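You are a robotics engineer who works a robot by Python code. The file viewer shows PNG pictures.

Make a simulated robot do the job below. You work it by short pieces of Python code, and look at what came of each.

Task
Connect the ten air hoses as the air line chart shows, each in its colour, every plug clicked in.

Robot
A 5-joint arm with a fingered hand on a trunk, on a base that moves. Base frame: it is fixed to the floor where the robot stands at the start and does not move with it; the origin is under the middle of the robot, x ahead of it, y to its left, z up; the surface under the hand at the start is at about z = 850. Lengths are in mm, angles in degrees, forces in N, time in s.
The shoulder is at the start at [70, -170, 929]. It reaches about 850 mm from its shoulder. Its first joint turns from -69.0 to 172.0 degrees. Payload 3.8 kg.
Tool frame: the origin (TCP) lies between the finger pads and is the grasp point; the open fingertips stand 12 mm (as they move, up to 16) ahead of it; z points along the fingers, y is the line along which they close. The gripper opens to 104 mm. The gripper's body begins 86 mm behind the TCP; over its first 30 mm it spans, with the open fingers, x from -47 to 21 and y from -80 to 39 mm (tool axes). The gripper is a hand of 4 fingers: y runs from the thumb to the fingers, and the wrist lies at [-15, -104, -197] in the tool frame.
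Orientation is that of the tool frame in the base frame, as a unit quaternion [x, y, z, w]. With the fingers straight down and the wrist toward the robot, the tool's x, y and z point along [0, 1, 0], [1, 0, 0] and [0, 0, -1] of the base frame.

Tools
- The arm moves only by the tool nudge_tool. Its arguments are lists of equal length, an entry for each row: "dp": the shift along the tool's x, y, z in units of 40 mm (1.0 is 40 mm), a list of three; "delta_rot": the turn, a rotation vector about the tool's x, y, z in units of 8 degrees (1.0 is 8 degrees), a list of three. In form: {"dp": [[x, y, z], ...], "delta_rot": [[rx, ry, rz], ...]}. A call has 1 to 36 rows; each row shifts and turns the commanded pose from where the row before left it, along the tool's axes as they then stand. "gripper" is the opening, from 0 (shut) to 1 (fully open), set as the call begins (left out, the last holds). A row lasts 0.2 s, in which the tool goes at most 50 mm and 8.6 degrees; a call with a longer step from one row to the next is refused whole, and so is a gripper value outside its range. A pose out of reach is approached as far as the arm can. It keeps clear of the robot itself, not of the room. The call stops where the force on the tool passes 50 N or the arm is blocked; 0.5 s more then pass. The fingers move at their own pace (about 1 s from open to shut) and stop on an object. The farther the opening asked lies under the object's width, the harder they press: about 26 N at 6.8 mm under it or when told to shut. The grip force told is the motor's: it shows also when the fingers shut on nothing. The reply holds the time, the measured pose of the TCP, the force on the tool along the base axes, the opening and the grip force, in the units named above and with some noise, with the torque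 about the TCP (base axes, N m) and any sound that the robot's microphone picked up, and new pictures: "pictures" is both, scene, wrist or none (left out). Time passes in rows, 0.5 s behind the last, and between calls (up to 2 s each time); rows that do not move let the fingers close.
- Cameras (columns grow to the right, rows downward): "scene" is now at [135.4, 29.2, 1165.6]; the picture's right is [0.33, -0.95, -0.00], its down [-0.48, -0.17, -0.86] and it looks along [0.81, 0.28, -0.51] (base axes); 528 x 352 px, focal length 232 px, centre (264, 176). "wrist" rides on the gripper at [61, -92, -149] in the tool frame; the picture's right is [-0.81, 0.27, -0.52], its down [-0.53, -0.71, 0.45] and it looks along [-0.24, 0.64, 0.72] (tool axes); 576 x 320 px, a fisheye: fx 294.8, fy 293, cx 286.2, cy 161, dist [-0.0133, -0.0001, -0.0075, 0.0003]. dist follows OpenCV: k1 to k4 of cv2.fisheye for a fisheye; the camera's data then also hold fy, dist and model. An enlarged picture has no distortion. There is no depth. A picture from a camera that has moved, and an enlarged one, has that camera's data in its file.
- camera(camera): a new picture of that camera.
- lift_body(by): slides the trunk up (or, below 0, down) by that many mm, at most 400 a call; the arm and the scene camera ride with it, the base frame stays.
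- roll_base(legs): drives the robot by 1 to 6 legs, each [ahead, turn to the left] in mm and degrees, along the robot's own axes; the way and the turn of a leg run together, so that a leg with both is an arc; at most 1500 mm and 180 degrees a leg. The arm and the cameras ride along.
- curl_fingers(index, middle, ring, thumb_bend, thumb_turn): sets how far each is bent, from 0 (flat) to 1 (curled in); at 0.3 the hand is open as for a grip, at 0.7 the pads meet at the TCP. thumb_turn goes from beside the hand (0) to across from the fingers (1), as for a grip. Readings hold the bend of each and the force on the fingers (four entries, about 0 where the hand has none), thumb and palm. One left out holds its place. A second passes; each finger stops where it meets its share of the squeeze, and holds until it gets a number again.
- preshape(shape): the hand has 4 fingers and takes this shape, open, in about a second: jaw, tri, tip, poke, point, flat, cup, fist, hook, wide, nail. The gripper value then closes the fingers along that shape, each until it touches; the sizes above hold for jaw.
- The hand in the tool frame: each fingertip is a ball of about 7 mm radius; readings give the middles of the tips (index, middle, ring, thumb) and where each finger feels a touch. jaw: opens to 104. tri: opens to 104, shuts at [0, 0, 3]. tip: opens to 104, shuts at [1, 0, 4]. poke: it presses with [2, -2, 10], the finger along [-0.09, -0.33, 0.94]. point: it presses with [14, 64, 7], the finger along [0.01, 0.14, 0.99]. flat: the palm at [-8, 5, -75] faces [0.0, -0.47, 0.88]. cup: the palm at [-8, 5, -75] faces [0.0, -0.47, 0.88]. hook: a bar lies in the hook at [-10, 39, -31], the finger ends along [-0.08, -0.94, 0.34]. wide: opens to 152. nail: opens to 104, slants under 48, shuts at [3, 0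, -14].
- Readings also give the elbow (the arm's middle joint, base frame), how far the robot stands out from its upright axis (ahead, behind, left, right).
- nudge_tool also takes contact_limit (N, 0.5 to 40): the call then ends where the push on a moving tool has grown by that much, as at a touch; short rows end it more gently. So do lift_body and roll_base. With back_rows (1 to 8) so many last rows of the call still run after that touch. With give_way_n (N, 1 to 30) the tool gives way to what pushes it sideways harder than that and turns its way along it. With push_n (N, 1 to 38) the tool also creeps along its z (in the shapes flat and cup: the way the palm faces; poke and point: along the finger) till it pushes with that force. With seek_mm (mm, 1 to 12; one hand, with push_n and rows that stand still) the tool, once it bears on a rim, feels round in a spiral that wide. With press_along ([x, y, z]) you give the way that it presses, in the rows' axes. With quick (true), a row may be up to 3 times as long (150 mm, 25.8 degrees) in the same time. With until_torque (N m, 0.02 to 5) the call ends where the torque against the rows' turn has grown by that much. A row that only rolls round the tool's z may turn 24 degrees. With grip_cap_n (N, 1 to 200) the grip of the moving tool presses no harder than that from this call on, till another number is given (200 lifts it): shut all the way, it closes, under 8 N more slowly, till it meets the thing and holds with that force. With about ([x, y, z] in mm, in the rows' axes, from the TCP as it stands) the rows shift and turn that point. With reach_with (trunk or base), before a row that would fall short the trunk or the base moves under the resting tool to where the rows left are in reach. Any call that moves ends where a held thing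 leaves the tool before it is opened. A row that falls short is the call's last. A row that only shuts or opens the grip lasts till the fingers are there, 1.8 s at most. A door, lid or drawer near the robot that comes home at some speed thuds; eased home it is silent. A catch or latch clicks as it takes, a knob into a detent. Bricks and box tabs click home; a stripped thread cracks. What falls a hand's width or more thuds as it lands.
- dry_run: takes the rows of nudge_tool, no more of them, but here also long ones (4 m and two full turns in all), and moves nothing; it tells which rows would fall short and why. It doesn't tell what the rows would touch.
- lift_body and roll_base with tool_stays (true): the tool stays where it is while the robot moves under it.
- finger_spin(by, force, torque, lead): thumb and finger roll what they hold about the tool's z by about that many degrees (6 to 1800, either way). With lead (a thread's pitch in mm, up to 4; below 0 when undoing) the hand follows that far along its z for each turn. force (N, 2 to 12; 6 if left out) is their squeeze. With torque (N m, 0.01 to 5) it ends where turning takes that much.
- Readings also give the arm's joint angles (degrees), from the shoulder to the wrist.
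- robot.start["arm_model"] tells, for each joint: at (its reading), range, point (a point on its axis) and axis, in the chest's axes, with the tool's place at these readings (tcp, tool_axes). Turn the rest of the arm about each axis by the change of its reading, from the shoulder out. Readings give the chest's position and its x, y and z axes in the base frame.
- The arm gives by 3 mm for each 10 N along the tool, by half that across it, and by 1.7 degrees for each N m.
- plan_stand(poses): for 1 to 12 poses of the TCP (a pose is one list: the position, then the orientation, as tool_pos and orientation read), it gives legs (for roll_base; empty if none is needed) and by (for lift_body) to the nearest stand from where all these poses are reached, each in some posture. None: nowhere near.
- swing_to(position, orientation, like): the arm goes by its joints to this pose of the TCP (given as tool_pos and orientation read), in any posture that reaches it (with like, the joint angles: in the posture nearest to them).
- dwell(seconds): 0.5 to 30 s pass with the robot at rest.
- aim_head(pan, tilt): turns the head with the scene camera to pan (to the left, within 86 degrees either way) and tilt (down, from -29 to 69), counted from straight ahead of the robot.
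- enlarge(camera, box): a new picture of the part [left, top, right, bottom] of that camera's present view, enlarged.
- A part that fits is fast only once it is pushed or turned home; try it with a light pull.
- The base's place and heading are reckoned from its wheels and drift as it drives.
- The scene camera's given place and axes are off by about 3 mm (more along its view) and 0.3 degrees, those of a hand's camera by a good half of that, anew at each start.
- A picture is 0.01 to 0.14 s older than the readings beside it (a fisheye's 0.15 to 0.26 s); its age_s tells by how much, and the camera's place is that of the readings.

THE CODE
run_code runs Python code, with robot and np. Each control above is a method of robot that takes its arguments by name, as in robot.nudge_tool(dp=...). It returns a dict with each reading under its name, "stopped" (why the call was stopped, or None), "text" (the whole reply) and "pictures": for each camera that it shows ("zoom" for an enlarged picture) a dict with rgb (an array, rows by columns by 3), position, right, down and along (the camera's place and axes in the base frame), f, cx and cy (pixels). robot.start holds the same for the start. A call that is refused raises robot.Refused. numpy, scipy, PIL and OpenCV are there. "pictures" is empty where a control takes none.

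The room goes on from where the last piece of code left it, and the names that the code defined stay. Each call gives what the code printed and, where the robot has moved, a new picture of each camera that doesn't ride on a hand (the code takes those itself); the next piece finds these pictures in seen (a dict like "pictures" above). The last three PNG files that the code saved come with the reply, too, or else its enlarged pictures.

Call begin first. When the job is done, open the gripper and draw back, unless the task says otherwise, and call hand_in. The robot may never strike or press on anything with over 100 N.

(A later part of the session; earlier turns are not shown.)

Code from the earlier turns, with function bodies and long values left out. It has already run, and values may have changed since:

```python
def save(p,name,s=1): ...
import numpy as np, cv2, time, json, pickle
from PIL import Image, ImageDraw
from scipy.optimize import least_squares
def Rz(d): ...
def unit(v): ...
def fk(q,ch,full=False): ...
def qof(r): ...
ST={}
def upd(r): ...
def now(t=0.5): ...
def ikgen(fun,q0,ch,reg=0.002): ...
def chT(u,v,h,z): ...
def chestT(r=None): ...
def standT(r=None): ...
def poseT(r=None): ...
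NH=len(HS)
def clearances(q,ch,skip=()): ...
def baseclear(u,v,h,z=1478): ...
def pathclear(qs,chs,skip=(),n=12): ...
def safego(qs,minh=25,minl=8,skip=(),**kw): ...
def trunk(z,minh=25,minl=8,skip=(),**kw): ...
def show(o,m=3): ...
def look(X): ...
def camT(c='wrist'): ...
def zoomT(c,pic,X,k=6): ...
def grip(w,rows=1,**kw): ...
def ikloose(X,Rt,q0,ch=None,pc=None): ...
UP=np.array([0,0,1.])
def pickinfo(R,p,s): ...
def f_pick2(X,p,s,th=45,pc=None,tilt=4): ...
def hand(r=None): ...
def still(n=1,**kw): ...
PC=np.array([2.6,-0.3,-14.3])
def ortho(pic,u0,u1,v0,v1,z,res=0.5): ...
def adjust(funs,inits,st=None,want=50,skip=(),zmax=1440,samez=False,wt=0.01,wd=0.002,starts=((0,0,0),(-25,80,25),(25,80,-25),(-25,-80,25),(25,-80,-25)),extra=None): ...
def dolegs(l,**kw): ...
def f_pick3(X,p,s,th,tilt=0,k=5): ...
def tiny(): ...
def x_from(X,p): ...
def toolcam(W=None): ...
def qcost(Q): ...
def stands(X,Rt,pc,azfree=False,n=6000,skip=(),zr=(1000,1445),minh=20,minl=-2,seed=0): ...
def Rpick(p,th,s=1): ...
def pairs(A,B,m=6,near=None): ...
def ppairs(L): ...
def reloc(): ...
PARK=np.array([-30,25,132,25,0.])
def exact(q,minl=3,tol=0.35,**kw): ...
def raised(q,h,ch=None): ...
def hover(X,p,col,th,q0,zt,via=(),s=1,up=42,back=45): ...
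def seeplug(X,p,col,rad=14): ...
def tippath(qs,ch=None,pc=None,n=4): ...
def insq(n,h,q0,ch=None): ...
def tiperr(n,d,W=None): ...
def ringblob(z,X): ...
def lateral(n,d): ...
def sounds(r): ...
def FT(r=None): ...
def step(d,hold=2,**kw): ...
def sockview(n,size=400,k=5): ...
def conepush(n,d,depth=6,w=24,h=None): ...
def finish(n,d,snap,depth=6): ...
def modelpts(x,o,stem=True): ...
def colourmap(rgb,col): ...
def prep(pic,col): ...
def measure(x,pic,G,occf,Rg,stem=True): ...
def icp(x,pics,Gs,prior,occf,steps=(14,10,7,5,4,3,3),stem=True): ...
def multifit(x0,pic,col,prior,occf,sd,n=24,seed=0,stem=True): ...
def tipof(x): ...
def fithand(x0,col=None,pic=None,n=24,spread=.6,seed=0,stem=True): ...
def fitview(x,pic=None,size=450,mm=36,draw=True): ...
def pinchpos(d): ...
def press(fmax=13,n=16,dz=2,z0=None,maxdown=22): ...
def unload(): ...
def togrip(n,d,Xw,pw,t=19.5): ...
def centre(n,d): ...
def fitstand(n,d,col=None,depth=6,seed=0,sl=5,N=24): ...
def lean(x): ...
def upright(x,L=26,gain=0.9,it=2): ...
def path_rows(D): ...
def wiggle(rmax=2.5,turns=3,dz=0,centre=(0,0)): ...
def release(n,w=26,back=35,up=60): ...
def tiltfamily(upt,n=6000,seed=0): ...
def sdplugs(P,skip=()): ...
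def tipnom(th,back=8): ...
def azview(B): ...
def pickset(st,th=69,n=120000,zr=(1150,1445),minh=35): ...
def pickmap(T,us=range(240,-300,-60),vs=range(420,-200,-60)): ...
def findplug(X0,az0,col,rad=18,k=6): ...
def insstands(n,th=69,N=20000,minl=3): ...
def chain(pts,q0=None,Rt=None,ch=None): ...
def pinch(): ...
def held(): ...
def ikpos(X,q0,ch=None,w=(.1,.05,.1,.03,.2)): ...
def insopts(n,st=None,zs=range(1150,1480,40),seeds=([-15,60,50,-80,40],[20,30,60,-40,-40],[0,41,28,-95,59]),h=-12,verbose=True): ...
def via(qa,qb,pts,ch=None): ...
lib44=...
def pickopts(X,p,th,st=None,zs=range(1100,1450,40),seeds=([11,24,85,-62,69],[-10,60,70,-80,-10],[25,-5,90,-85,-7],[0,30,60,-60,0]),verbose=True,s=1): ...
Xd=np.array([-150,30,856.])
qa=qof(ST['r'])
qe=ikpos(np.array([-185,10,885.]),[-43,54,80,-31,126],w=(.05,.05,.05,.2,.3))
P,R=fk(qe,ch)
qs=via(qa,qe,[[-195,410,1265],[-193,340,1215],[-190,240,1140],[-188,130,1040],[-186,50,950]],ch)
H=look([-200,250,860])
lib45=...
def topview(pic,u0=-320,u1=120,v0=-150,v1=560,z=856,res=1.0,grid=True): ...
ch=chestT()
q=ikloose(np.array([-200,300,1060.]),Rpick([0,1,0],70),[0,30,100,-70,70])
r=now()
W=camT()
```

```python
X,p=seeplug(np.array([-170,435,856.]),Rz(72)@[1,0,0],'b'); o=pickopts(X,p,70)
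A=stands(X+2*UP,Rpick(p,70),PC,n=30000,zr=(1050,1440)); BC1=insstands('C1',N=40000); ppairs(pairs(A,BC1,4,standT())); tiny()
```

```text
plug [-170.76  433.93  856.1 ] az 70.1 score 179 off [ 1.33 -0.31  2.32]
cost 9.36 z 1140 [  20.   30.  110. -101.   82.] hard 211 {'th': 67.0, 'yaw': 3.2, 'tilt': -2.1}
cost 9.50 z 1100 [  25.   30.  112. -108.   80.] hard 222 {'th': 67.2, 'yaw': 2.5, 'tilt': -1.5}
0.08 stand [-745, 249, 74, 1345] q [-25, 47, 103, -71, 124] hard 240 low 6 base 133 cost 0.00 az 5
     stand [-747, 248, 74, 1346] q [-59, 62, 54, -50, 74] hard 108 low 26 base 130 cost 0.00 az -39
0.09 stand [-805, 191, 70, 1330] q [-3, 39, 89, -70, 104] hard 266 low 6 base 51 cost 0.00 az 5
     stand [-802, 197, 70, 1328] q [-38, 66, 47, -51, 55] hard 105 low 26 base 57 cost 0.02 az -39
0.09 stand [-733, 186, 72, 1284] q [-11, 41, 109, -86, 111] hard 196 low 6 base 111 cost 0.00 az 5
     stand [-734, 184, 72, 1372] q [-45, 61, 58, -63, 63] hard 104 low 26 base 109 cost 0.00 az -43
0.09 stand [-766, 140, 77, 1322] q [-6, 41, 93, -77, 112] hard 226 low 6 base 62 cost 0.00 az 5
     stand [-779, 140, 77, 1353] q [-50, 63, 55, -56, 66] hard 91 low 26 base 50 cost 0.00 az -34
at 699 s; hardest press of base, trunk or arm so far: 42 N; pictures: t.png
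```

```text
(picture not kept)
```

```python
lib46=r'''
def closeon(cap0=6,push=3,quiet=True):
    P,R=poseT(); dn=(R.T@[0,0,-1]).tolist()
    if push>6: still(4,push_n=push,press_along=dn)
    if cap0<100: still(6,gripper=0,grip_cap_n=cap0,push_n=push,press_along=dn)
    still(6 if cap0>=100 else 4,gripper=0,grip_cap_n=200,push_n=push,press_along=dn)
    if not quiet: hand()
def gripq(n=3):
    dz=[];wd=[]
    for i in range(n):
        r=now(); t=r.get('touch'); f=r['fingertips']
        if not t or t[0] is None or t[3] is None: return 9,0,0
        dz.append((t[0][2]+t[3][2]-f[0][2]-f[3][2])/2); wd.append(t[0][1]-t[3][1])
    return round(float(np.mean(dz)),1),round(float(np.mean(wd)),1),r['finger_force']
def grab(X,p,th,back=8,s=1,push=5,w=24,lift=20,h=40,tilt=0,cap0=6):
    if abs(ST['r']['width']-w)>3.5: grip(w,2,grip_cap_n=200)
    ch=chestT(); Xf=X-ST['off']; q,e=ikgen(f_pick2(Xf+h*UP-back*p,p,s,th,tilt=tilt),qof(ST['r']),ch); info=pickinfo(fk(q,ch)[1],p,s)
    if abs(info['yaw'])>6 or abs(info['tilt']-tilt)>4 or abs(info['th']-th)>8: raise Exception(f'bad grasp {info}')
    exact(q,minl=1,mm=20); upd(robot.lift_body(by=-(h-12)))
    r=upd(robot.lift_body(by=-17,contact_limit=3)); P,R=toolcam(); e=(P+R@PC-X+back*p).round(1); ff=r['finger forces']
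    closeon(cap0,push); x0=x_from(X,p); x0[:3]=PC+back*unit(poseT()[1].T@p); g0=gripq(1)
    upd(robot.lift_body(by=lift)); g=gripq(); print('grab',pickinfo(R,p,s),'down',e,(ff[0],ff[4]),'on table',g0,'lifted',g); ST['g']=g; return x0
def putback(lift=20,w=24,up=42):
    upd(robot.lift_body(by=-(lift-6))); upd(robot.lift_body(by=-10,contact_limit=2)); grip(w,3); upd(robot.lift_body(by=up))
def reaim(X,p,col):
    R=poseT()[1]; exact(ikloose(X+42*UP-45*p,R,qof(ST['r'])),mm=25); return seeplug(X,p,col)
'''
open('lib46.py','w').write(lib46); exec(lib46)
r=dolegs([0,0,16]); o=pickopts(X,p,70); X,p=hover(X,p,'b',70,o[0][2],o[0][1])
for push,tilt,cap0 in [(12,0,6),(5,5,6),(5,-5,6),(12,0,200)]:
    print(push,tilt,cap0,end=' '); x0=grab(X,p,70,push=push,tilt=tilt,cap0=cap0); now(3); print('  later',gripq()); x=fithand(x0,n=12); putback(); X,p=reaim(X,p,'b')
tiny()
```

```text
legs [[0.0, 16.0]] stand [-771.3  145.1   76.5 1468.7] 
cost 0.42 z 1340 [ -5.  40.  90. -74. 110.] hard 240 {'th': 70.7, 'yaw': 0.4, 'tilt': -0.8}
cost 1.80 z 1300 [ -7.  43.  97. -80. 114.] hard 217 {'th': 68.6, 'yaw': -0.9, 'tilt': 1.5}
pick q [ -5.  40.  90. -74. 110.] {'th': 70.6, 'yaw': 0.4, 'tilt': -0.8}
plug [-173.77  434.71  856.1 ] az 71.0 score 178 off [-0.02 -2.75 -1.21]
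12 0 6 grab {'th': 71.0, 'yaw': 0.6, 'tilt': -0.8} down [0.  2.3 2. ] (0.7, 0.0) on table (2.4, 16.0, 26.0) lifted (3.4, 13.9, 11.9)
  later (3.7, 13.7, 12.1)
inhand th=-73.0 yaw=-1.3 roll=11 tip=[33.5 -0.8 -3. ] (+-0.0) score=0.47 axis-mid=[-0.6 -0.5  1.9] grip at -7.0
plug [-172.12  434.92  856.1 ] az 74.8 score 172 off [ 0.76 -0.1   0.81]
5 5 6 Traceback (most recent call last):
  File "code112", line 32, in <module>
    print(push,tilt,cap0,end=' '); x0=grab(X,p,70,push=push,tilt=tilt,cap0=cap0); now(3); print('  later',gripq()); x=fithand(x0,n=12); putback(); X,p=reaim(X,p,'b')
                                      ~~~~^^^^^^^^^^^^^^^^^^^^^^^^^^^^^^^^^^^^^^
Exception: bad grasp {'th': 72.8, 'yaw': 2.6, 'tilt': 0.3}
at 725 s; hardest press of base, trunk or arm so far: 42 N; pictures: scene, 913_zoom.png, 931_zoom.png, 938_zoom.png
```

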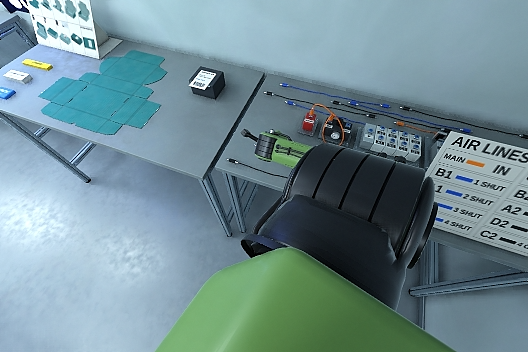

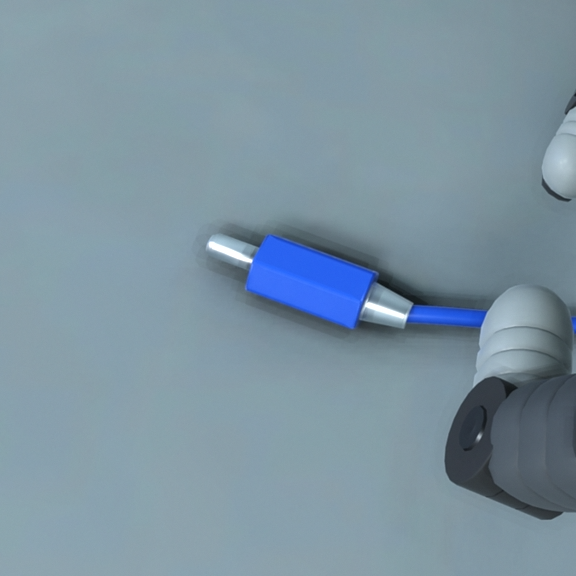

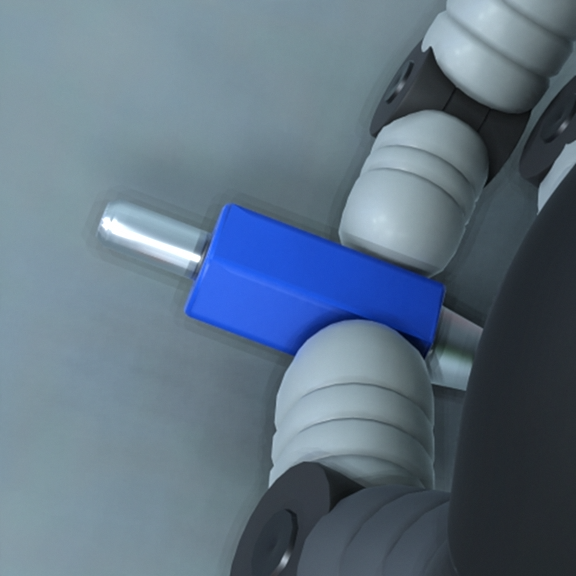

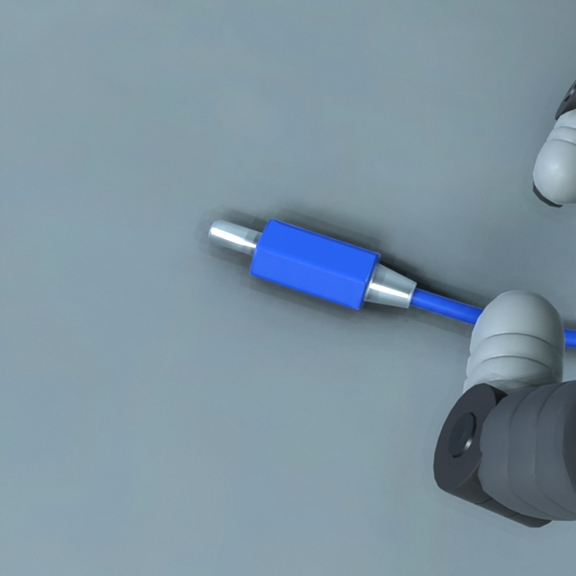

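```python
tiny()
lib47=r'''
def solvegrab(X,p,th,tilt,q0,z0,s=1,zmax=1443):
    st=standT(); p=unit(p)
    def f(P,R):
        pt=R.T@p; t=np.degrees(np.arctan2(s*pt[0],pt[2]))
        return np.r_[P+R@PC-X,0.12*np.degrees(pt[1]),0.6*(np.degrees(R[2,1])-tilt),0.15*(t-th)]
    c,C=chestT(); c=c*[1,1,0]; lo=np.array([-60,-17,20,-108,-168,1000]); hi=np.array([150,82,135,108,168,zmax]); x0=np.clip(np.r_[q0,z0],lo+.1,hi-.1)
    r=least_squares(lambda x: np.r_[f(*fk(x[:5],(c+[0,0,x[5]],C))),0.004*(x[5]-z0)],x0,bounds=(lo,hi),x_scale=[1,1,1,1,1,8])
    return r.x[:5],r.x[5],pickinfo(fk(r.x[:5],(c+[0,0,r.x[5]],C))[1],p,s)
def grab(X,p,th,back=8,s=1,push=4,w=24,lift=20,h=40,tilt=0,cap0=6,maxyaw=7):
    if abs(ST['r']['width']-w)>3.5: grip(w,2,grip_cap_n=200)
    zc=standT()[3]; q,z,info=solvegrab(X-ST['off']+2*UP-back*p,p,th,tilt,qof(ST['r']),zc-h,s)
    if abs(info['yaw'])>maxyaw or abs(info['tilt']-tilt)>2 or abs(info['th']-th)>8: raise Exception(f'bad grasp {info}')
    if z+h>zc+8: trunk(z+h,minl=0)
    exact(q,minl=0,mm=20); upd(robot.lift_body(by=z+11-standT()[3]))
    r=upd(robot.lift_body(by=-17,contact_limit=3)); P,R=toolcam(); e=(P+R@PC-X+back*p).round(1); ff=r['finger forces']
    closeon(cap0,push); x0=x_from(X,p); x0[:3]=PC+back*unit(poseT()[1].T@p); g0=gripq(1)
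    upd(robot.lift_body(by=lift)); g=gripq(); print('grab',list(pickinfo(R,p,s).values()),'down',e,(ff[0],ff[4]),'on table',g0,'lifted',g); ST['g']=g; return x0
'''
open('lib47.py','w').write(lib47); exec(lib47)
for push,tilt,cap0 in [(4,5,6),(4,-5,6),(4,-9,6)]:
    print(push,tilt,cap0,end=' '); x0=grab(X,p,70,push=push,tilt=tilt,cap0=cap0,maxyaw=12); now(3); print('  later',gripq())
    if ST['g'][0]<9: x=fithand(x0,n=12)
    putback(); X,p=reaim(X,p,'b')
```

```text
4 5 6 grab [70.2, 0.3, 4.7] down [0.6 0.6 3.2] (0.0, 2.4) on table (1.7, 15.7, 4.8) lifted (4.5, 13.0, 12.0)
  later (4.4, 12.2, 11.0)
inhand th=-79.8 yaw=1.5 roll=-17 tip=[36.1 -1.4 -3.8] (+-1.2) score=0.43 axis-mid=[-0.8 -0.4  4.4] grip at -7.3
plug [-170.49  436.99  856.1 ] az 77.8 score 170 off [ 0.01 -1.88  1.19]
4 -5 6 grab [69.7, -0.4, -4.9] down [1.9 2.1 3.3] (2.0, 0.0) on table (2.4, 14.1, 26.0) lifted (3.8, 13.0, 11.5)
  later (3.1, 12.8, 11.5)
inhand th=-74.4 yaw=2.4 roll=12 tip=[32.2 -1.1 -2.4] (+-0.1) score=0.46 axis-mid=[-0.9 -0.3  3.2] grip at -6.0
plug [-170.9  438.4  856.1] az 76.4 score 176 off [ 1.46 -0.93  0.61]
4 -9 6 grab [66.9, -5.0, -8.2] down [-0.7 -0.   5.4] (1.3, 0.0) on table (5.3, 14.0, 25.3) lifted (4.6, 13.2, 11.4)
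  later (4.8, 13.8, 11.7)
inhand th=-79.3 yaw=-1.6 roll=-15 tip=[34.9 -3.7 -5.2] (+-0.2) score=0.38 axis-mid=[-0.5 -0.9  2.6] grip at -6.5
plug [-173.32  442.66  856.1 ] az 71.1 score 182 off [ 0.81 -0.15  0.55]
at 791 s; hardest press of base, trunk or arm so far: 42 N; pictures: scene, t.png
```

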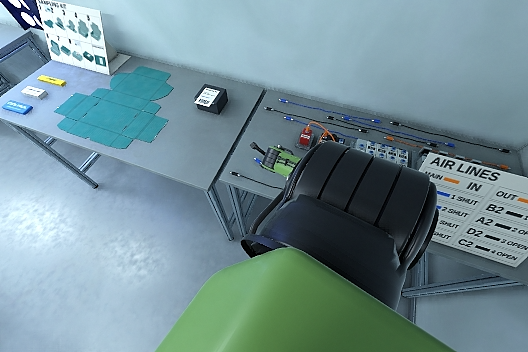

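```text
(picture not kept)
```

```python
tiny()
o=pickopts(X,p,88)
if not o or o[0][0]>3:
    a=adjust([f_pick3(X+2*UP,p,1,88)],[np.r_[qof(ST['r']),standT()[3]-42]],starts=((0,0,0),(-15,50,15),(15,-50,-15))); show(a,2)
```

```text
cost 0.47 z 1300 [  7.  38.  87. -95.  91.] hard 274 {'th': 88.7, 'yaw': -0.3, 'tilt': 0.6}
cost 1.12 z 1340 [  6.  36.  82. -87.  92.] hard 286 {'th': 87.0, 'yaw': 0.5, 'tilt': -1.3}
at 791 s; hardest press of base, trunk or arm so far: 42 N; pictures: t.png
```

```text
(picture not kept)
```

```python
import glob, re
fs=sorted(glob.glob('lib*.py'),key=lambda s:int(re.findall(r'\d+',s)[0]))
import ast
defs={}
for f in fs:
    src=open(f).read()
    t=ast.parse(src)
    for n in t.body:
        if isinstance(n,ast.FunctionDef):
            defs[n.name]=(f,ast.get_source_segment(src,n))
print(len(defs)); print({k:(v[0][3:-3],len(v[1])) for k,v in defs.items()})
```

```text
176
{'rotax': ('1', 190), 'Rz': ('1', 34), 'Rx': ('1', 34), 'Ry': ('1', 34), 'unit': ('1', 60), 'fkc': ('1', 296), 'fk': ('1', 149), 'chest': ('1', 107), 'qof': ('1', 50), 'q7': ('1', 66), 'pose': ('1', 87), 'rv': ('1', 60), 'mrv': ('1', 61), 'upd': ('2', 58), 'brief': ('2', 250), 'now': ('2', 50), 'swing': ('2', 181), 'cam': ('20', 100), 'zoom': ('20', 131), 'ikgen': ('2', 266), 'rows_from': ('3', 187), 'qpath': ('3', 424), 'goq': ('3', 316), 'ring': ('4', 1033), 'zoomat': ('4', 167), 'mark': ('4', 364), 'b2t': ('5', 46), 't2b': ('5', 46), 'segseg': ('5', 281), 'spheres': ('5', 305), 'sdbox': ('5', 156), 'sdchart': ('5', 217), 'sdroom': ('6', 55), 'sdtable': ('5', 62), 'sdeq': ('5', 58), 'chT': ('5', 54), 'paxis': ('5', 85), 'chestT': ('6', 74), 'standT': ('6', 110), 'poseT': ('6', 72), 'picT': ('6', 142), 'sdplugs': ('39', 325), 'clearances': ('6', 256), 'sdbox2': ('6',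 57), 'baseclear': ('6', 466), 'pathclear': ('6', 416), 'wrap': ('6', 35), 'legsclear': ('6', 441), 'planbase': ('6', 1028), 'drive': ('6', 264), 'safego': ('6', 290), 'trunk': ('6', 451), 'f_pick': ('6', 287), 'f_ins': ('6', 115), 'search2': ('6', 2038), 'show': ('6', 369), 'look': ('7', 292), 'camT': ('7', 40), 'zoomT': ('7', 54), 'frame': ('9', 228), 'hexpts': ('9', 195), 'cylpts': ('9', 179), 'drawplug': ('9', 322), 'colprob': ('9', 295), 'polysum': ('9', 228), 'fitplug': ('9', 1285), 'azof': ('9', 60), 'cropim': ('9', 90), 'plugview': ('9', 467), 'localize': ('9', 1401), 'solvez': ('10', 536), 'grip': ('10', 123), 'moveto': ('10', 175), 'fkerr': ('10', 85), 'f_loose': ('11', 127), 'ikloose': ('11', 107), 'pickinfo': ('12', 204), 'f_pick2': ('13', 261), 'hand': ('13', 223), 'viewplug': ('14', 309), 'down_to': ('14', 304), 'still': ('14', 92), 'handview': ('14', 334), 'losclear': ('15', 422), 'search3': ('15', 2273), 'ortho': ('16', 528), 'loc': ('17', 2749), 'legstand': ('18', 125), 'adjust': ('18', 1932), 'dolegs': ('18', 446), 'f_pick3': ('18', 111), 'pictool': ('19', 161), 'wristtool': ('19', 226), 'plugframe': ('19', 247), 'plugedges': ('19', 1556), 'occl': ('19', 397), 'gradmaps': ('19', 264), 'edgescore': ('19', 615), 'fithand': ('33', 758), 'fitview': ('33', 592), 'fixw': ('20', 203), 'tiny': ('20', 48), 'closeon': ('46', 322), 'x_from': ('21', 143), 'modelpts': ('33', 2260), 'towo': ('22', 69), 'edgeresp': ('22', 334), 'icp': ('33', 780), 'ringobs': ('23', 410), 'camfix': ('23', 441), 'tipof': ('33', 62), 'moveby': ('23', 230), 'toolcam': ('24', 241), 'rotv': ('25', 80), 'fkv': ('25', 259), 'tiltfamily': ('39', 645), 'spheresv': ('25', 294), 'baseclearv': ('25', 600), 'qcost': ('25', 230), 'stands': ('25', 1376), 'Rpick': ('25', 152), 'Rins': ('25', 97), 'prow':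 ('25', 190), 'pairs': ('25', 545), 'ppairs': ('25', 103), 'goto': ('26', 449), 'reloc': ('26', 120), 'exact': ('27', 246), 'raised': ('27', 96), 'hover': ('27', 477), 'seeplug': ('27', 304), 'grab': ('47', 825), 'tippath': ('29', 295), 'blend': ('29', 327), 'insq': ('29', 132), 'tiperr': ('30', 91), 'ringblob': ('30', 701), 'lateral': ('30', 520), 'sounds': ('31', 81), 'FT': ('31', 93), 'step': ('31', 403), 'press': ('34', 519), 'unload': ('34', 156), 'sockview': ('31', 163), 'conepush': ('32', 400), 'finish': ('32', 298), 'colourmap': ('33', 343), 'prep': ('33', 76), 'measure': ('33', 1095), 'multifit': ('33', 477), 'fitstand': ('35', 1138), 'pinchpos': ('34', 77), 'togrip': ('34', 212), 'centre': ('34', 98), 'lean': ('36', 79), 'upright': ('36', 262), 'path_rows': ('37', 452), 'wiggle': ('37', 500), 'release': ('38', 463), 'tipnom': ('39', 65), 'azview': ('39', 180), 'pickset': ('40', 840), 'pickmap': ('40', 318), 'findplug': ('41', 248), 'insstands': ('41', 143), 'chain': ('42', 525), 'pinch': ('42', 39), 'held': ('42', 152), 'insopts': ('43', 873), 'via': ('43', 249), 'pickopts': ('44', 871), 'topview': ('45', 637), 'gripq': ('46', 338), 'putback': ('46', 157), 'reaim': ('46', 112), 'solvegrab': ('47', 593)}
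at 791 s; hardest press of base, trunk or arm so far: 42 N; pictures: none, as the robot has not moved
```

```python
def src(*ns):
    for n in ns: print(defs[n][1]); print()
src('now','upd','brief','hand','held','pinch','qof','pose','poseT','chestT','standT','fk','ikgen','rows_from','qpath','goq','safego','trunk','dolegs','drive','goto','reloc','exact','raised','hover','seeplug','findplug','grab','solvegrab','closeon','gripq','putback','reaim','grip','moveto','down_to','moveby','step','press','wiggle','unload','release','togrip','upright','path_rows')
```

```text
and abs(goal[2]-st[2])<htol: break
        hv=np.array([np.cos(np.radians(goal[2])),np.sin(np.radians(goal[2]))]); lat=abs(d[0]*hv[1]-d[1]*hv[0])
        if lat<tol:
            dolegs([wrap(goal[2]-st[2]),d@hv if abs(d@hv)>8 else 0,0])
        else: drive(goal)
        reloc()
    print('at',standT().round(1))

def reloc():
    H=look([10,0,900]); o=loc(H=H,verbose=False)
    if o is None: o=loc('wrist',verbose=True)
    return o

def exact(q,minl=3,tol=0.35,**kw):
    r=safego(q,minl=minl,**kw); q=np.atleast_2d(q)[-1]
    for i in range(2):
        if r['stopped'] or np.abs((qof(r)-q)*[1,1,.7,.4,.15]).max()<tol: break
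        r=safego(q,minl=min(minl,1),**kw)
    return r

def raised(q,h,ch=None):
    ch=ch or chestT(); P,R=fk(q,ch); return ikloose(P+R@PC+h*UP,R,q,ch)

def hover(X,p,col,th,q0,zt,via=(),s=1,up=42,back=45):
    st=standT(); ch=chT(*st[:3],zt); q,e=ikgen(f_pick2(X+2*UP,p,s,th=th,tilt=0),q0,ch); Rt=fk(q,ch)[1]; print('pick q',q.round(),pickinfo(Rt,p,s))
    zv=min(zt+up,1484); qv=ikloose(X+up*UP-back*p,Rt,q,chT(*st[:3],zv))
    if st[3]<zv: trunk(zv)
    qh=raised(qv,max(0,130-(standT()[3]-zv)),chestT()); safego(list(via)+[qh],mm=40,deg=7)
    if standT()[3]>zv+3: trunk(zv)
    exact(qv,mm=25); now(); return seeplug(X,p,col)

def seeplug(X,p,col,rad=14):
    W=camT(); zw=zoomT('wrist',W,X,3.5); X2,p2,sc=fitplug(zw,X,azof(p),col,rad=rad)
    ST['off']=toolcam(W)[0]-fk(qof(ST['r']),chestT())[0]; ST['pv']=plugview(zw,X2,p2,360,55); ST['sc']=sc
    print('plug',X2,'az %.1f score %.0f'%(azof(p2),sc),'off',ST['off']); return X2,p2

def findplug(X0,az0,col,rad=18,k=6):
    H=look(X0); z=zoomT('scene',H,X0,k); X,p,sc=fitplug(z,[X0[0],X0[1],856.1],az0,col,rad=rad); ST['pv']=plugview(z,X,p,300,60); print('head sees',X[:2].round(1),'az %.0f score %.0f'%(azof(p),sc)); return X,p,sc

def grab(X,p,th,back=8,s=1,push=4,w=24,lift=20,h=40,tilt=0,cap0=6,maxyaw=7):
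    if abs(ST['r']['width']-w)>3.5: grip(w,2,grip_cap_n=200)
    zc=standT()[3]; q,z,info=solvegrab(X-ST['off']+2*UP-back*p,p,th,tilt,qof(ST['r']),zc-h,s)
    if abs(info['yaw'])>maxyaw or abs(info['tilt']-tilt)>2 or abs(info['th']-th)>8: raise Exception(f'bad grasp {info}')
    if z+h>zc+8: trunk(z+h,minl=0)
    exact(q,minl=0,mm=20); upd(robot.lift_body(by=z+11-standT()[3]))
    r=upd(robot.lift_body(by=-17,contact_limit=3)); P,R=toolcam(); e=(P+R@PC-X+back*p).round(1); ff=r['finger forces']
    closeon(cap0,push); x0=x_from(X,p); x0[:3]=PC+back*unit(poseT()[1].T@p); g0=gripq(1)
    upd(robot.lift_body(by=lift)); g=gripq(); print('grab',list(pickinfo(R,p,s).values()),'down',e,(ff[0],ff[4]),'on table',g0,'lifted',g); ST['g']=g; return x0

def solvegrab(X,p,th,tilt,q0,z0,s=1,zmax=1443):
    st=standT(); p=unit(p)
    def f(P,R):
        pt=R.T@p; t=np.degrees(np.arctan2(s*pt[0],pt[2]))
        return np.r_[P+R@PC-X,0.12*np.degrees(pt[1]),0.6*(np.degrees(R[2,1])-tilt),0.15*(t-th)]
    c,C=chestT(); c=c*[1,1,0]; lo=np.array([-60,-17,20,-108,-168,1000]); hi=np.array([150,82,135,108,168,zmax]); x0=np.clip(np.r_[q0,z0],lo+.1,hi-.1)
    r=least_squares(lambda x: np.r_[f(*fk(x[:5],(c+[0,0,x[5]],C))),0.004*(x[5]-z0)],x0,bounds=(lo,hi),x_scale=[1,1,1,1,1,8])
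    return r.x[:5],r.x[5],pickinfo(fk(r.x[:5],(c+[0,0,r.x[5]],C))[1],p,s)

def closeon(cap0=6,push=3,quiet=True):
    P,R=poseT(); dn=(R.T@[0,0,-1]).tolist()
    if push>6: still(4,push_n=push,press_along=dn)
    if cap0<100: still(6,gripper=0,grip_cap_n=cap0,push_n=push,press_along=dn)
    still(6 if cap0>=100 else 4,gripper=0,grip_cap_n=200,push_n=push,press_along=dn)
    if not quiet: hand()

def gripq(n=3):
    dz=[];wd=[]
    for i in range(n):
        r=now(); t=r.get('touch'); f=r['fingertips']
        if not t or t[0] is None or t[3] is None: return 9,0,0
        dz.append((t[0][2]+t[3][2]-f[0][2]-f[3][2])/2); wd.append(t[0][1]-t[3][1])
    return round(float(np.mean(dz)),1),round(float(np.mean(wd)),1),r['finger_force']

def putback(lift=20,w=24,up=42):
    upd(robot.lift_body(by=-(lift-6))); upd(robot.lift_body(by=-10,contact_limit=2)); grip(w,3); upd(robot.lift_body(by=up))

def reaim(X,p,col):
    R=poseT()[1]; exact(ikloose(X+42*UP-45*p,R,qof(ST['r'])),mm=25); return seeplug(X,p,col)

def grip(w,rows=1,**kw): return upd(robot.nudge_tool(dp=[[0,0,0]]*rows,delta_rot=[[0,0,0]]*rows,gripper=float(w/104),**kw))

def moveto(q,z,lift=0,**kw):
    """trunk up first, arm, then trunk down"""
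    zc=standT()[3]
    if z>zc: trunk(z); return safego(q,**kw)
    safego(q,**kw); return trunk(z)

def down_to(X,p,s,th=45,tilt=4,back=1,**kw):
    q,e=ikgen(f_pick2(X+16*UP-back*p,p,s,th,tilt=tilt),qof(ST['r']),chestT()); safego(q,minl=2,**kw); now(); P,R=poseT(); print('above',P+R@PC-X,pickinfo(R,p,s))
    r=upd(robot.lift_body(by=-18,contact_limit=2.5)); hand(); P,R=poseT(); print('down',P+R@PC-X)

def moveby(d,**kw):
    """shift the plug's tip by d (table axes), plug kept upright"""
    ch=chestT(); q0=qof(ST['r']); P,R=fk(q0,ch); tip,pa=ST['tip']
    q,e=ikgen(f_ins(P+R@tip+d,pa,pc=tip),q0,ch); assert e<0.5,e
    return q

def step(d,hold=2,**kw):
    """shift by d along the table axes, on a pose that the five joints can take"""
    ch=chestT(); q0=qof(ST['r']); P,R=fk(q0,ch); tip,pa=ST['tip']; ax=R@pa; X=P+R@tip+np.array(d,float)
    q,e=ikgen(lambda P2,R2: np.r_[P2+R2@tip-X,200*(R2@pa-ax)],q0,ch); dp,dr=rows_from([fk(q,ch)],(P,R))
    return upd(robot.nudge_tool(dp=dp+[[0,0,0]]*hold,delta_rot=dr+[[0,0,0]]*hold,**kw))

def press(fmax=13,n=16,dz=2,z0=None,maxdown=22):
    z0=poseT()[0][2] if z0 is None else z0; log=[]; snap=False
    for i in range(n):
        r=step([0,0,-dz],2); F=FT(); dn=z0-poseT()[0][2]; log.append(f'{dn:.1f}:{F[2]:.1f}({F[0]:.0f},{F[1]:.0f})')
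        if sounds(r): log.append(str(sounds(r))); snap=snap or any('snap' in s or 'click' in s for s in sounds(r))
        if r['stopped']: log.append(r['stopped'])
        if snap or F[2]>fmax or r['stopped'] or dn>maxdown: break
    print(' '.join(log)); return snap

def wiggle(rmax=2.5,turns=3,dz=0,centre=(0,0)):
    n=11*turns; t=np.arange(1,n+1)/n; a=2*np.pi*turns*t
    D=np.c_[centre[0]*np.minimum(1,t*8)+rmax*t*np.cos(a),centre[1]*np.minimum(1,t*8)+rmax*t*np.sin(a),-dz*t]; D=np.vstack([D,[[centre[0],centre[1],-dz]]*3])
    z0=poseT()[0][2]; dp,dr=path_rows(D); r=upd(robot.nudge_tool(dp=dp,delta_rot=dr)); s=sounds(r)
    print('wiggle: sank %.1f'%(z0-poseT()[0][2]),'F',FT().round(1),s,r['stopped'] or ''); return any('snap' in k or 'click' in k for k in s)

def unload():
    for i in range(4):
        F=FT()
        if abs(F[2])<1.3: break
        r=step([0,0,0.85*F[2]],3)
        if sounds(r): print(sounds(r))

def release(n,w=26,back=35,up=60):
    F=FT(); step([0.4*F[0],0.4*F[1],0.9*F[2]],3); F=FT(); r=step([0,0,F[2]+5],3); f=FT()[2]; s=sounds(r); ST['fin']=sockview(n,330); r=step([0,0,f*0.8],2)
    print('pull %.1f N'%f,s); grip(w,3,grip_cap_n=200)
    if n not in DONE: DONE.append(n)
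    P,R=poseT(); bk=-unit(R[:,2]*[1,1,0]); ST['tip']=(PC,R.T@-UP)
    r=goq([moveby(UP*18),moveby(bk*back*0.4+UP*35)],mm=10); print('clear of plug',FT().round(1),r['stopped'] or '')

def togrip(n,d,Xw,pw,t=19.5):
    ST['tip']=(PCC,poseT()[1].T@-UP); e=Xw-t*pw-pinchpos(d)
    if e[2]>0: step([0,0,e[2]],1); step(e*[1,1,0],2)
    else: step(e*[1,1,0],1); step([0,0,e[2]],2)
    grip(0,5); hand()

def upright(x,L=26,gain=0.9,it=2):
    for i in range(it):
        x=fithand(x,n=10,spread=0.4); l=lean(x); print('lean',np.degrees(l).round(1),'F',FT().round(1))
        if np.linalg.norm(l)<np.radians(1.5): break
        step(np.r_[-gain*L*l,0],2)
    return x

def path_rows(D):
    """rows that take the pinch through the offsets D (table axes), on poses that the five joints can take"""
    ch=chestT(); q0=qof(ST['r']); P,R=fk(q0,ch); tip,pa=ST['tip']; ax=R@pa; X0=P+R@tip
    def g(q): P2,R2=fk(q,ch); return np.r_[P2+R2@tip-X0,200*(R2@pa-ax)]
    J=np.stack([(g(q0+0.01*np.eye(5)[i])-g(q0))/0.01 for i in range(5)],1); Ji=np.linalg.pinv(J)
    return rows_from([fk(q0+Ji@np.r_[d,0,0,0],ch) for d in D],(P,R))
at 791 s; hardest press of base, trunk or arm so far: 42 N; pictures: none, as the robot has not moved
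```

```python
src('toolcam','fixw','cam','camT','picT','zoomT','look','fithand','fitview','fitstand','tipof','x_from','plugframe','camfix','ringobs','tiperr','lateral','ringblob','sockview','topview','tippath','blend','via','chain','insq','insopts','insstands','pickopts','Rpick','Rins','tipnom','f_pick3','f_loose','ikloose','f_ins','adjust','pathclear','clearances','sdplugs','stands','tiltfamily')
```

```text
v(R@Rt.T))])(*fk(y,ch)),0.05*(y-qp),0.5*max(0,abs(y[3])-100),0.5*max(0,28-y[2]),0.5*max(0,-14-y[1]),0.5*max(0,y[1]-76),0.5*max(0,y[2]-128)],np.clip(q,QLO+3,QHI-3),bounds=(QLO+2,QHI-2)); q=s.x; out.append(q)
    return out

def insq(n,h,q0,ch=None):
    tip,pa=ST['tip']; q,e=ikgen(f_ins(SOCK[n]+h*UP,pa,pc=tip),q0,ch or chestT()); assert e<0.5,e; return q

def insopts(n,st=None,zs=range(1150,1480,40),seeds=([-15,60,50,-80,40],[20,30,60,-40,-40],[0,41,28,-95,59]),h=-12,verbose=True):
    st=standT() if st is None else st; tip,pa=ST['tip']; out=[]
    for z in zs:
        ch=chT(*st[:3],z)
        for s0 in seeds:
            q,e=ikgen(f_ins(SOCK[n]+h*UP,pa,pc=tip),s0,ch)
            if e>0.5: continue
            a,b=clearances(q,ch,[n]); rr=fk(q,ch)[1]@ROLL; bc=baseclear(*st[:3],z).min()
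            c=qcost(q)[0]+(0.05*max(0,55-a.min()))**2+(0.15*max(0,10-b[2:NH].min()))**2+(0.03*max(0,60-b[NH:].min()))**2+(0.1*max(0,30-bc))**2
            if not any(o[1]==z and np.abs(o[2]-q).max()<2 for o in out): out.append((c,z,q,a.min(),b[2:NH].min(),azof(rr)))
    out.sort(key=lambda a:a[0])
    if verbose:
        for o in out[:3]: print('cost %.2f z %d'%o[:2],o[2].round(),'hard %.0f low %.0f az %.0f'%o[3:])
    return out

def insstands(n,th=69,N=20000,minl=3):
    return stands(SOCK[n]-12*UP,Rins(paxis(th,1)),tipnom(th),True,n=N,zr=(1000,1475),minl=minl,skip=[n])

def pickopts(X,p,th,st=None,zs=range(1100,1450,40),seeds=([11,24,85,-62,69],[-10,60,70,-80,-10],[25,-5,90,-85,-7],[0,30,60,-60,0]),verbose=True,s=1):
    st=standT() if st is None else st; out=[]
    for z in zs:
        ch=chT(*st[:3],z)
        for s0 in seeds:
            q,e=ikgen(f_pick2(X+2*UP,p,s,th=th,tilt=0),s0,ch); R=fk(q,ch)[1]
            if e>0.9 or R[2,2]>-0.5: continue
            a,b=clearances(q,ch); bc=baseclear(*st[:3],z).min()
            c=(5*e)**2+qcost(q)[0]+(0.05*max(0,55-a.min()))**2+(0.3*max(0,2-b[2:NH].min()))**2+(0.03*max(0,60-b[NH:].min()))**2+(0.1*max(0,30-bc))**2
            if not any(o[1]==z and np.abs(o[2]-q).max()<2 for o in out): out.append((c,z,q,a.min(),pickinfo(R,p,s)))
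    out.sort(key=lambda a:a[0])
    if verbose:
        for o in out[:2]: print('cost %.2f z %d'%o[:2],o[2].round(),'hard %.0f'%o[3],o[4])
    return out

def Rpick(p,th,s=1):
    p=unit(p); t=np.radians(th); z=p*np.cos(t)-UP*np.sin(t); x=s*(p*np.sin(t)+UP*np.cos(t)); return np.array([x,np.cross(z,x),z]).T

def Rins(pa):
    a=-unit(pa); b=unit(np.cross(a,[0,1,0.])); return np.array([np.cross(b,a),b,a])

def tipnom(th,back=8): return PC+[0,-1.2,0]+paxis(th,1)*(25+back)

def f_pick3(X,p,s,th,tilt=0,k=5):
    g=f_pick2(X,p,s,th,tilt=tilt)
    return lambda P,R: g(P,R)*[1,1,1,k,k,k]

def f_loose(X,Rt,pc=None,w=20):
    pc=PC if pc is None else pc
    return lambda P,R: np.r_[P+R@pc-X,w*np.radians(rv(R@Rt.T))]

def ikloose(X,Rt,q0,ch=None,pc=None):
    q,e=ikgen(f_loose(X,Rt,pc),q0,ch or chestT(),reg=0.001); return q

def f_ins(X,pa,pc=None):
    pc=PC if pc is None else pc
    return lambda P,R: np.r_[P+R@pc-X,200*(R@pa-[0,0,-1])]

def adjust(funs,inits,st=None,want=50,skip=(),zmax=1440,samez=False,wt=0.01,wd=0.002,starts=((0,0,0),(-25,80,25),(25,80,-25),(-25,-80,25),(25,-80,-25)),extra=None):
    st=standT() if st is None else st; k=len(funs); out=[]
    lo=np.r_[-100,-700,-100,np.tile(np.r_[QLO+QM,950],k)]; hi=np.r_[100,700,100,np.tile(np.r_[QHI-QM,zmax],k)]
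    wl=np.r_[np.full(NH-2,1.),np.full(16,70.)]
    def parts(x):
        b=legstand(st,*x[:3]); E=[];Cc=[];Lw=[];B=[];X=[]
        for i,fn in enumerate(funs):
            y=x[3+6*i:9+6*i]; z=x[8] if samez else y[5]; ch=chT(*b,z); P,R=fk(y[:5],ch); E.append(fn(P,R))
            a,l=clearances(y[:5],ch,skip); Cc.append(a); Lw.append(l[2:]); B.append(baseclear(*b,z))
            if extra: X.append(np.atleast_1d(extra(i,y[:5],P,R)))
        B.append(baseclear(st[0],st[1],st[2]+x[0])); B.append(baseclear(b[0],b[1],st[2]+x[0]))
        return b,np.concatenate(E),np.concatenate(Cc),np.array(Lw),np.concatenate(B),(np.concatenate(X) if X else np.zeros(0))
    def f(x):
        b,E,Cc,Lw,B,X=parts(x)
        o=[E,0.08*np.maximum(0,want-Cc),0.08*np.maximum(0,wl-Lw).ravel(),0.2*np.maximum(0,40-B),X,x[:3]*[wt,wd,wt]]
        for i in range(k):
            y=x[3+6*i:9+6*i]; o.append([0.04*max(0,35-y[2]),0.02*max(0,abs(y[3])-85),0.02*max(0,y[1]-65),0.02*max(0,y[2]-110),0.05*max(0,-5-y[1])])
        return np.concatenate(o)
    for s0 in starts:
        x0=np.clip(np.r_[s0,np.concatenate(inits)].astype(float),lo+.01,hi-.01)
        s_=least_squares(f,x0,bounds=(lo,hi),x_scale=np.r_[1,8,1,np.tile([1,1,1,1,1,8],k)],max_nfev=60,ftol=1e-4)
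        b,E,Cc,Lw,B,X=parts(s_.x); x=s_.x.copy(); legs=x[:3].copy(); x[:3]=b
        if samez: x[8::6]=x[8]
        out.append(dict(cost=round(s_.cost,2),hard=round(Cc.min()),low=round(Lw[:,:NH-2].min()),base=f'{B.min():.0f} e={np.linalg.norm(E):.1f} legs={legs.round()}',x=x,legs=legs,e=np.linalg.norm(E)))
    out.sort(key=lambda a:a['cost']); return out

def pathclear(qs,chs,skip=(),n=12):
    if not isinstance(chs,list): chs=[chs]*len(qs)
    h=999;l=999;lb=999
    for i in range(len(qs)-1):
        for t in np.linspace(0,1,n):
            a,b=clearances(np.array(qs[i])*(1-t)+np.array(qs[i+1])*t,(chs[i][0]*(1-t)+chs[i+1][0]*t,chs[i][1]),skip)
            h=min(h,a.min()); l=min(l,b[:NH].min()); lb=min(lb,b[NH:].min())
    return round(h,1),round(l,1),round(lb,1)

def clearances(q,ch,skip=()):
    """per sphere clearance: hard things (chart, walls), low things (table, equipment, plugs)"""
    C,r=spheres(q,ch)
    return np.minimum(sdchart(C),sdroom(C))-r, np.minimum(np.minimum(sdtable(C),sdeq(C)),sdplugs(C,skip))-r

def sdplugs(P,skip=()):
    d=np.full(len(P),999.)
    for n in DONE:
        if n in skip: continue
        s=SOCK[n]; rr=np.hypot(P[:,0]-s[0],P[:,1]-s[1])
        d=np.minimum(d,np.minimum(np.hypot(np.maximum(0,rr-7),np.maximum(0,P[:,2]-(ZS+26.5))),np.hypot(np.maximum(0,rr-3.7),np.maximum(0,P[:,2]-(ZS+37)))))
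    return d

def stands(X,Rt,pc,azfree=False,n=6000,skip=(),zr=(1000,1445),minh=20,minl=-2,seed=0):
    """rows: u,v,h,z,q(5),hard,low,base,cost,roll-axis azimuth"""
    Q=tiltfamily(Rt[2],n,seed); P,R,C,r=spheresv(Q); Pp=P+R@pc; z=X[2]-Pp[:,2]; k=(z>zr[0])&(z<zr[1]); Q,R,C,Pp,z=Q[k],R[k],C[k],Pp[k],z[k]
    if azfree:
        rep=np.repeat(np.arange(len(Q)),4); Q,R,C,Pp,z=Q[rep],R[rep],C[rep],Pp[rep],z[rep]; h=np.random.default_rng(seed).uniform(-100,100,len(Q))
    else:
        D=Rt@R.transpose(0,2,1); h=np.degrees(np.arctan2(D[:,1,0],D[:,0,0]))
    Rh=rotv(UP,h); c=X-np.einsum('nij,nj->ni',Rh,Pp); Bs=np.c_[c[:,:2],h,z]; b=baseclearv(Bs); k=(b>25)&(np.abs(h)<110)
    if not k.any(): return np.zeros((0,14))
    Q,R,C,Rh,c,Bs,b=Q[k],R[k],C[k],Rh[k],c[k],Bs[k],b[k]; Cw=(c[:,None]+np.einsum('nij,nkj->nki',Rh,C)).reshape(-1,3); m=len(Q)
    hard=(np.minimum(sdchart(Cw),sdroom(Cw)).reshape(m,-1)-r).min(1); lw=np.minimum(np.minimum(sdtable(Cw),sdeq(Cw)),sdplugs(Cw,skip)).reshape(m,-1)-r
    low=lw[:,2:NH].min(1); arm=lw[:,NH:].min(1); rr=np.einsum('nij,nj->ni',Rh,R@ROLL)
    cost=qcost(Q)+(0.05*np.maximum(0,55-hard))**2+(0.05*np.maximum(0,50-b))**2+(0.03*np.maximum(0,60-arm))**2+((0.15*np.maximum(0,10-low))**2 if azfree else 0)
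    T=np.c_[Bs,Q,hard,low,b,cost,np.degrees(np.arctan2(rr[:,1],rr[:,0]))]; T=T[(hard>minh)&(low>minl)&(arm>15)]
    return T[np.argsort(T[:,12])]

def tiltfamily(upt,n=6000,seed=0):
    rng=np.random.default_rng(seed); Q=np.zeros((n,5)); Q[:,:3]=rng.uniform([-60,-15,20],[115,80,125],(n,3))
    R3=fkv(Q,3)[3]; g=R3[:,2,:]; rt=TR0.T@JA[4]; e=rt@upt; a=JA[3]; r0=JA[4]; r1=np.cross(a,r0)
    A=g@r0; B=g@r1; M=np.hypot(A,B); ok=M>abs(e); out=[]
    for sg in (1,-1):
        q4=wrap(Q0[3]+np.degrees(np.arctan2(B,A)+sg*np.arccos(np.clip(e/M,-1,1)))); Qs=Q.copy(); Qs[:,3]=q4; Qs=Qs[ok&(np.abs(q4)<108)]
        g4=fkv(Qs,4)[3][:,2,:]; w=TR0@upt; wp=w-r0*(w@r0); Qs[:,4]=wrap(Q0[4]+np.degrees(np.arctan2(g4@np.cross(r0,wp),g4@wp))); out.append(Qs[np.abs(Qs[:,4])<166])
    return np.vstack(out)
at 791 s; hardest press of base, trunk or arm so far: 42 N; pictures: none, as the robot has not moved
```

```python
src('now','upd','brief','hand','held','pinch','qof','poseT','chestT','standT','fk','ikgen','rows_from','qpath','goq','safego','trunk','dolegs','drive','goto','planbase','legsclear','baseclear','spheres','sdeq','paxis','f_pick2','pickinfo','still')
```

```text
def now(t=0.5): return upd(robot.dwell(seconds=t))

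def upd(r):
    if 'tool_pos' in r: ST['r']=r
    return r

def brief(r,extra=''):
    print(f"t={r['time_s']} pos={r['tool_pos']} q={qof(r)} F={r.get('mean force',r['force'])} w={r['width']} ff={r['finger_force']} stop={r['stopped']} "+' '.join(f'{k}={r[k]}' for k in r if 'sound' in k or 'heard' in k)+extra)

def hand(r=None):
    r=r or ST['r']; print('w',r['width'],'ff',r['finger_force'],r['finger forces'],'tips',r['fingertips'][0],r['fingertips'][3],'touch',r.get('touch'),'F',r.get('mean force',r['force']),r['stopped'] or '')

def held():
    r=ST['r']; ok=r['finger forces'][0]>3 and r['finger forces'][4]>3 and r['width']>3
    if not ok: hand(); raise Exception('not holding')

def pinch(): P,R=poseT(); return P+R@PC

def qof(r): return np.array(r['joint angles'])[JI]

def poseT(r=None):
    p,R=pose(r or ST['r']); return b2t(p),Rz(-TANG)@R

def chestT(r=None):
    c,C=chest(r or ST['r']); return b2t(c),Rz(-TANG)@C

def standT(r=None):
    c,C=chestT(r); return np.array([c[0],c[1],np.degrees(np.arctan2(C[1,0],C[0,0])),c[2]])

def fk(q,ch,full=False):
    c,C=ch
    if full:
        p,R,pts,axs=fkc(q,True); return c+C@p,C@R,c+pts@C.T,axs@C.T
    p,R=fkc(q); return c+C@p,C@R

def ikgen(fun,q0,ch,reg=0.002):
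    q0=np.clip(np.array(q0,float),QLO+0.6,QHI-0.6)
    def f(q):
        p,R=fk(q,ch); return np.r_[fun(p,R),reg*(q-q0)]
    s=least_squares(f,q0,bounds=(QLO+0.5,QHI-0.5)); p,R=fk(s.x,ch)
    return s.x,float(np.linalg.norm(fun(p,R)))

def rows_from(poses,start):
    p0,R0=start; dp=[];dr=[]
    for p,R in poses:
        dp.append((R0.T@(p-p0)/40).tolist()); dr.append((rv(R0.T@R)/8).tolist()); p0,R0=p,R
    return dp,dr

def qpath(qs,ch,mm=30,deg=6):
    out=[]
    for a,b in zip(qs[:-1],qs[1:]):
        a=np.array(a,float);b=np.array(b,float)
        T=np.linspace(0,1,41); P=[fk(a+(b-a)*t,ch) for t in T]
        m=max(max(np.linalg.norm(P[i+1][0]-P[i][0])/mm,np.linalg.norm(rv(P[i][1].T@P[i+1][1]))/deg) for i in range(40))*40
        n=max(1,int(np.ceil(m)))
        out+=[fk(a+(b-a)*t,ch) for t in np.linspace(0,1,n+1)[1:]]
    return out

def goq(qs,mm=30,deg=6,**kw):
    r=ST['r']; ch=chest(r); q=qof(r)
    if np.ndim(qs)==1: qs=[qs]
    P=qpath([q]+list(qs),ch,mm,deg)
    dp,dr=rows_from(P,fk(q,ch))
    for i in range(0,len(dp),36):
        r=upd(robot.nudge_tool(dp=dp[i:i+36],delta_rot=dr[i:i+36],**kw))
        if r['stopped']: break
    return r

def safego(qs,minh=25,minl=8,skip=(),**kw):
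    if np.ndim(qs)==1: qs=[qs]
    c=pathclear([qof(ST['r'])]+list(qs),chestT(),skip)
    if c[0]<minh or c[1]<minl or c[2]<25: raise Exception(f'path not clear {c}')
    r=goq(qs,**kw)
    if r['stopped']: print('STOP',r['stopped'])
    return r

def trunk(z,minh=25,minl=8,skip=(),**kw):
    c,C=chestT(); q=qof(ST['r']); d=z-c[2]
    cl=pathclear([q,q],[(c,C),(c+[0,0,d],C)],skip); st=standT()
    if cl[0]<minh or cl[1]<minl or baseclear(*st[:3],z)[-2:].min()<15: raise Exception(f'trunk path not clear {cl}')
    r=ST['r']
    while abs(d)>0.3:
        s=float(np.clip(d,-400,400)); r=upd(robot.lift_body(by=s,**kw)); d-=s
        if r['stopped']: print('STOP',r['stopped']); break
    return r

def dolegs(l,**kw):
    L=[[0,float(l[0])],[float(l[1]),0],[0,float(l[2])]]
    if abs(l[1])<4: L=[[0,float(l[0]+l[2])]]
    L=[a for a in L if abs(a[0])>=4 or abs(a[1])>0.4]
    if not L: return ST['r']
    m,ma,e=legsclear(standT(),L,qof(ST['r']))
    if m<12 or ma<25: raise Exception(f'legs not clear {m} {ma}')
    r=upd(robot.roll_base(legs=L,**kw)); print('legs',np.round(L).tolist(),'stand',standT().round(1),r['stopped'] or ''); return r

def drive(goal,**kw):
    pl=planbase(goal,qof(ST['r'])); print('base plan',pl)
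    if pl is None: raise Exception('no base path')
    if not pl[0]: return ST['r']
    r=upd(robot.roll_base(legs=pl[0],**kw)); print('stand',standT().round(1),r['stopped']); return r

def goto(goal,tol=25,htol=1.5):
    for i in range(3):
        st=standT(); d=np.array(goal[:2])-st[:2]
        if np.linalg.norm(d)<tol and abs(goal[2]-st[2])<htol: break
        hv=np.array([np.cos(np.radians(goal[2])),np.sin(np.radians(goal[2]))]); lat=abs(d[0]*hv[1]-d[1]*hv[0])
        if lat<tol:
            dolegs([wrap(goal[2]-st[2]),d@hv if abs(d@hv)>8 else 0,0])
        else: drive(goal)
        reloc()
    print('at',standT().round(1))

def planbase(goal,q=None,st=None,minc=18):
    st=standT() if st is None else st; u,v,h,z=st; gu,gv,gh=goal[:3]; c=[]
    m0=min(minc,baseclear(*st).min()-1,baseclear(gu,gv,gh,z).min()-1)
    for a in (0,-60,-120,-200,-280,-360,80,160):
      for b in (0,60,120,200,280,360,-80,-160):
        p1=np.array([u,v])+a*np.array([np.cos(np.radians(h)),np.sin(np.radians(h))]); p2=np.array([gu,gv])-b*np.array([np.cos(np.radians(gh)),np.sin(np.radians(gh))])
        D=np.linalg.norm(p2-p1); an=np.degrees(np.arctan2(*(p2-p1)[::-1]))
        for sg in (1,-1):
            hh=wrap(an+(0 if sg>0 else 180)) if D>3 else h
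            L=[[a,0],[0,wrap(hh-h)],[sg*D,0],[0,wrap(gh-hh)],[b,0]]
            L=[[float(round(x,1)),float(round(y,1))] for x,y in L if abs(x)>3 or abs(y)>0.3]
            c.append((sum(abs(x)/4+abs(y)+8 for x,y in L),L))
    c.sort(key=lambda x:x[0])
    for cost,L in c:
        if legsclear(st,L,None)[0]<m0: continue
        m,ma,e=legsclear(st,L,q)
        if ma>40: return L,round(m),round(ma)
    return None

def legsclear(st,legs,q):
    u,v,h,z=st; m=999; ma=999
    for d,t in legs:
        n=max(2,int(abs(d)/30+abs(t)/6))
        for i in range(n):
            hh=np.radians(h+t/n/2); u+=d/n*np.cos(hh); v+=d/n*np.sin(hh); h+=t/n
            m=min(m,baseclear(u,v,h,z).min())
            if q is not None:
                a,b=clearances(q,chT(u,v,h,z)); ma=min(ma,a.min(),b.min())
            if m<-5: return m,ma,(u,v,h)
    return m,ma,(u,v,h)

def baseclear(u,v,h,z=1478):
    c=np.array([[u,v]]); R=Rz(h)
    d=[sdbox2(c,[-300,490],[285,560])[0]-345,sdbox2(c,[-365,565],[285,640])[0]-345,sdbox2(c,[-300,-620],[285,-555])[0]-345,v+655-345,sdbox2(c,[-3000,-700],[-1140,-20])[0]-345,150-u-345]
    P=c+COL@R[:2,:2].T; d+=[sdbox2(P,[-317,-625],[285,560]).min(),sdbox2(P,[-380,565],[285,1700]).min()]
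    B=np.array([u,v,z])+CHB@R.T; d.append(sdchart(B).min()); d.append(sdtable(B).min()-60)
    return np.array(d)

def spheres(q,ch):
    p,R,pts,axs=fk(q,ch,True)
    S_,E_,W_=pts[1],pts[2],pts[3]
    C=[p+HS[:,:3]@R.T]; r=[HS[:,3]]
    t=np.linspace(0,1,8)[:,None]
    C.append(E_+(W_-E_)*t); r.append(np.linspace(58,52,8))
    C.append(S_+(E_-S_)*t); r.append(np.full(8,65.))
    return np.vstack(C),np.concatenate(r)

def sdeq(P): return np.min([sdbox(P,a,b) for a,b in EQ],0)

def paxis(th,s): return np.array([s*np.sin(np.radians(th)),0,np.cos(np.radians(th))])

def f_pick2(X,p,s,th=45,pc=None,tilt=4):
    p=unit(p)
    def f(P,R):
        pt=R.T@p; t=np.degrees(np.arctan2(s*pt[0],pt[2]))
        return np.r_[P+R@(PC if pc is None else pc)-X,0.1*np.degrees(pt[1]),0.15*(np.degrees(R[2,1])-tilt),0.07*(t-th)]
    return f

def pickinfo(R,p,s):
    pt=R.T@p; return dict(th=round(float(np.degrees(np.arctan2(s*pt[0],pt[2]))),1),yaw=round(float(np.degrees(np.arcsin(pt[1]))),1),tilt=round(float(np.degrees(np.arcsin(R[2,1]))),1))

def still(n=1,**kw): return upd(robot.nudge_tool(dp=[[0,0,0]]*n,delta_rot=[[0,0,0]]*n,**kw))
at 791 s; hardest press of base, trunk or arm so far: 42 N; pictures: none, as the robot has not moved
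```

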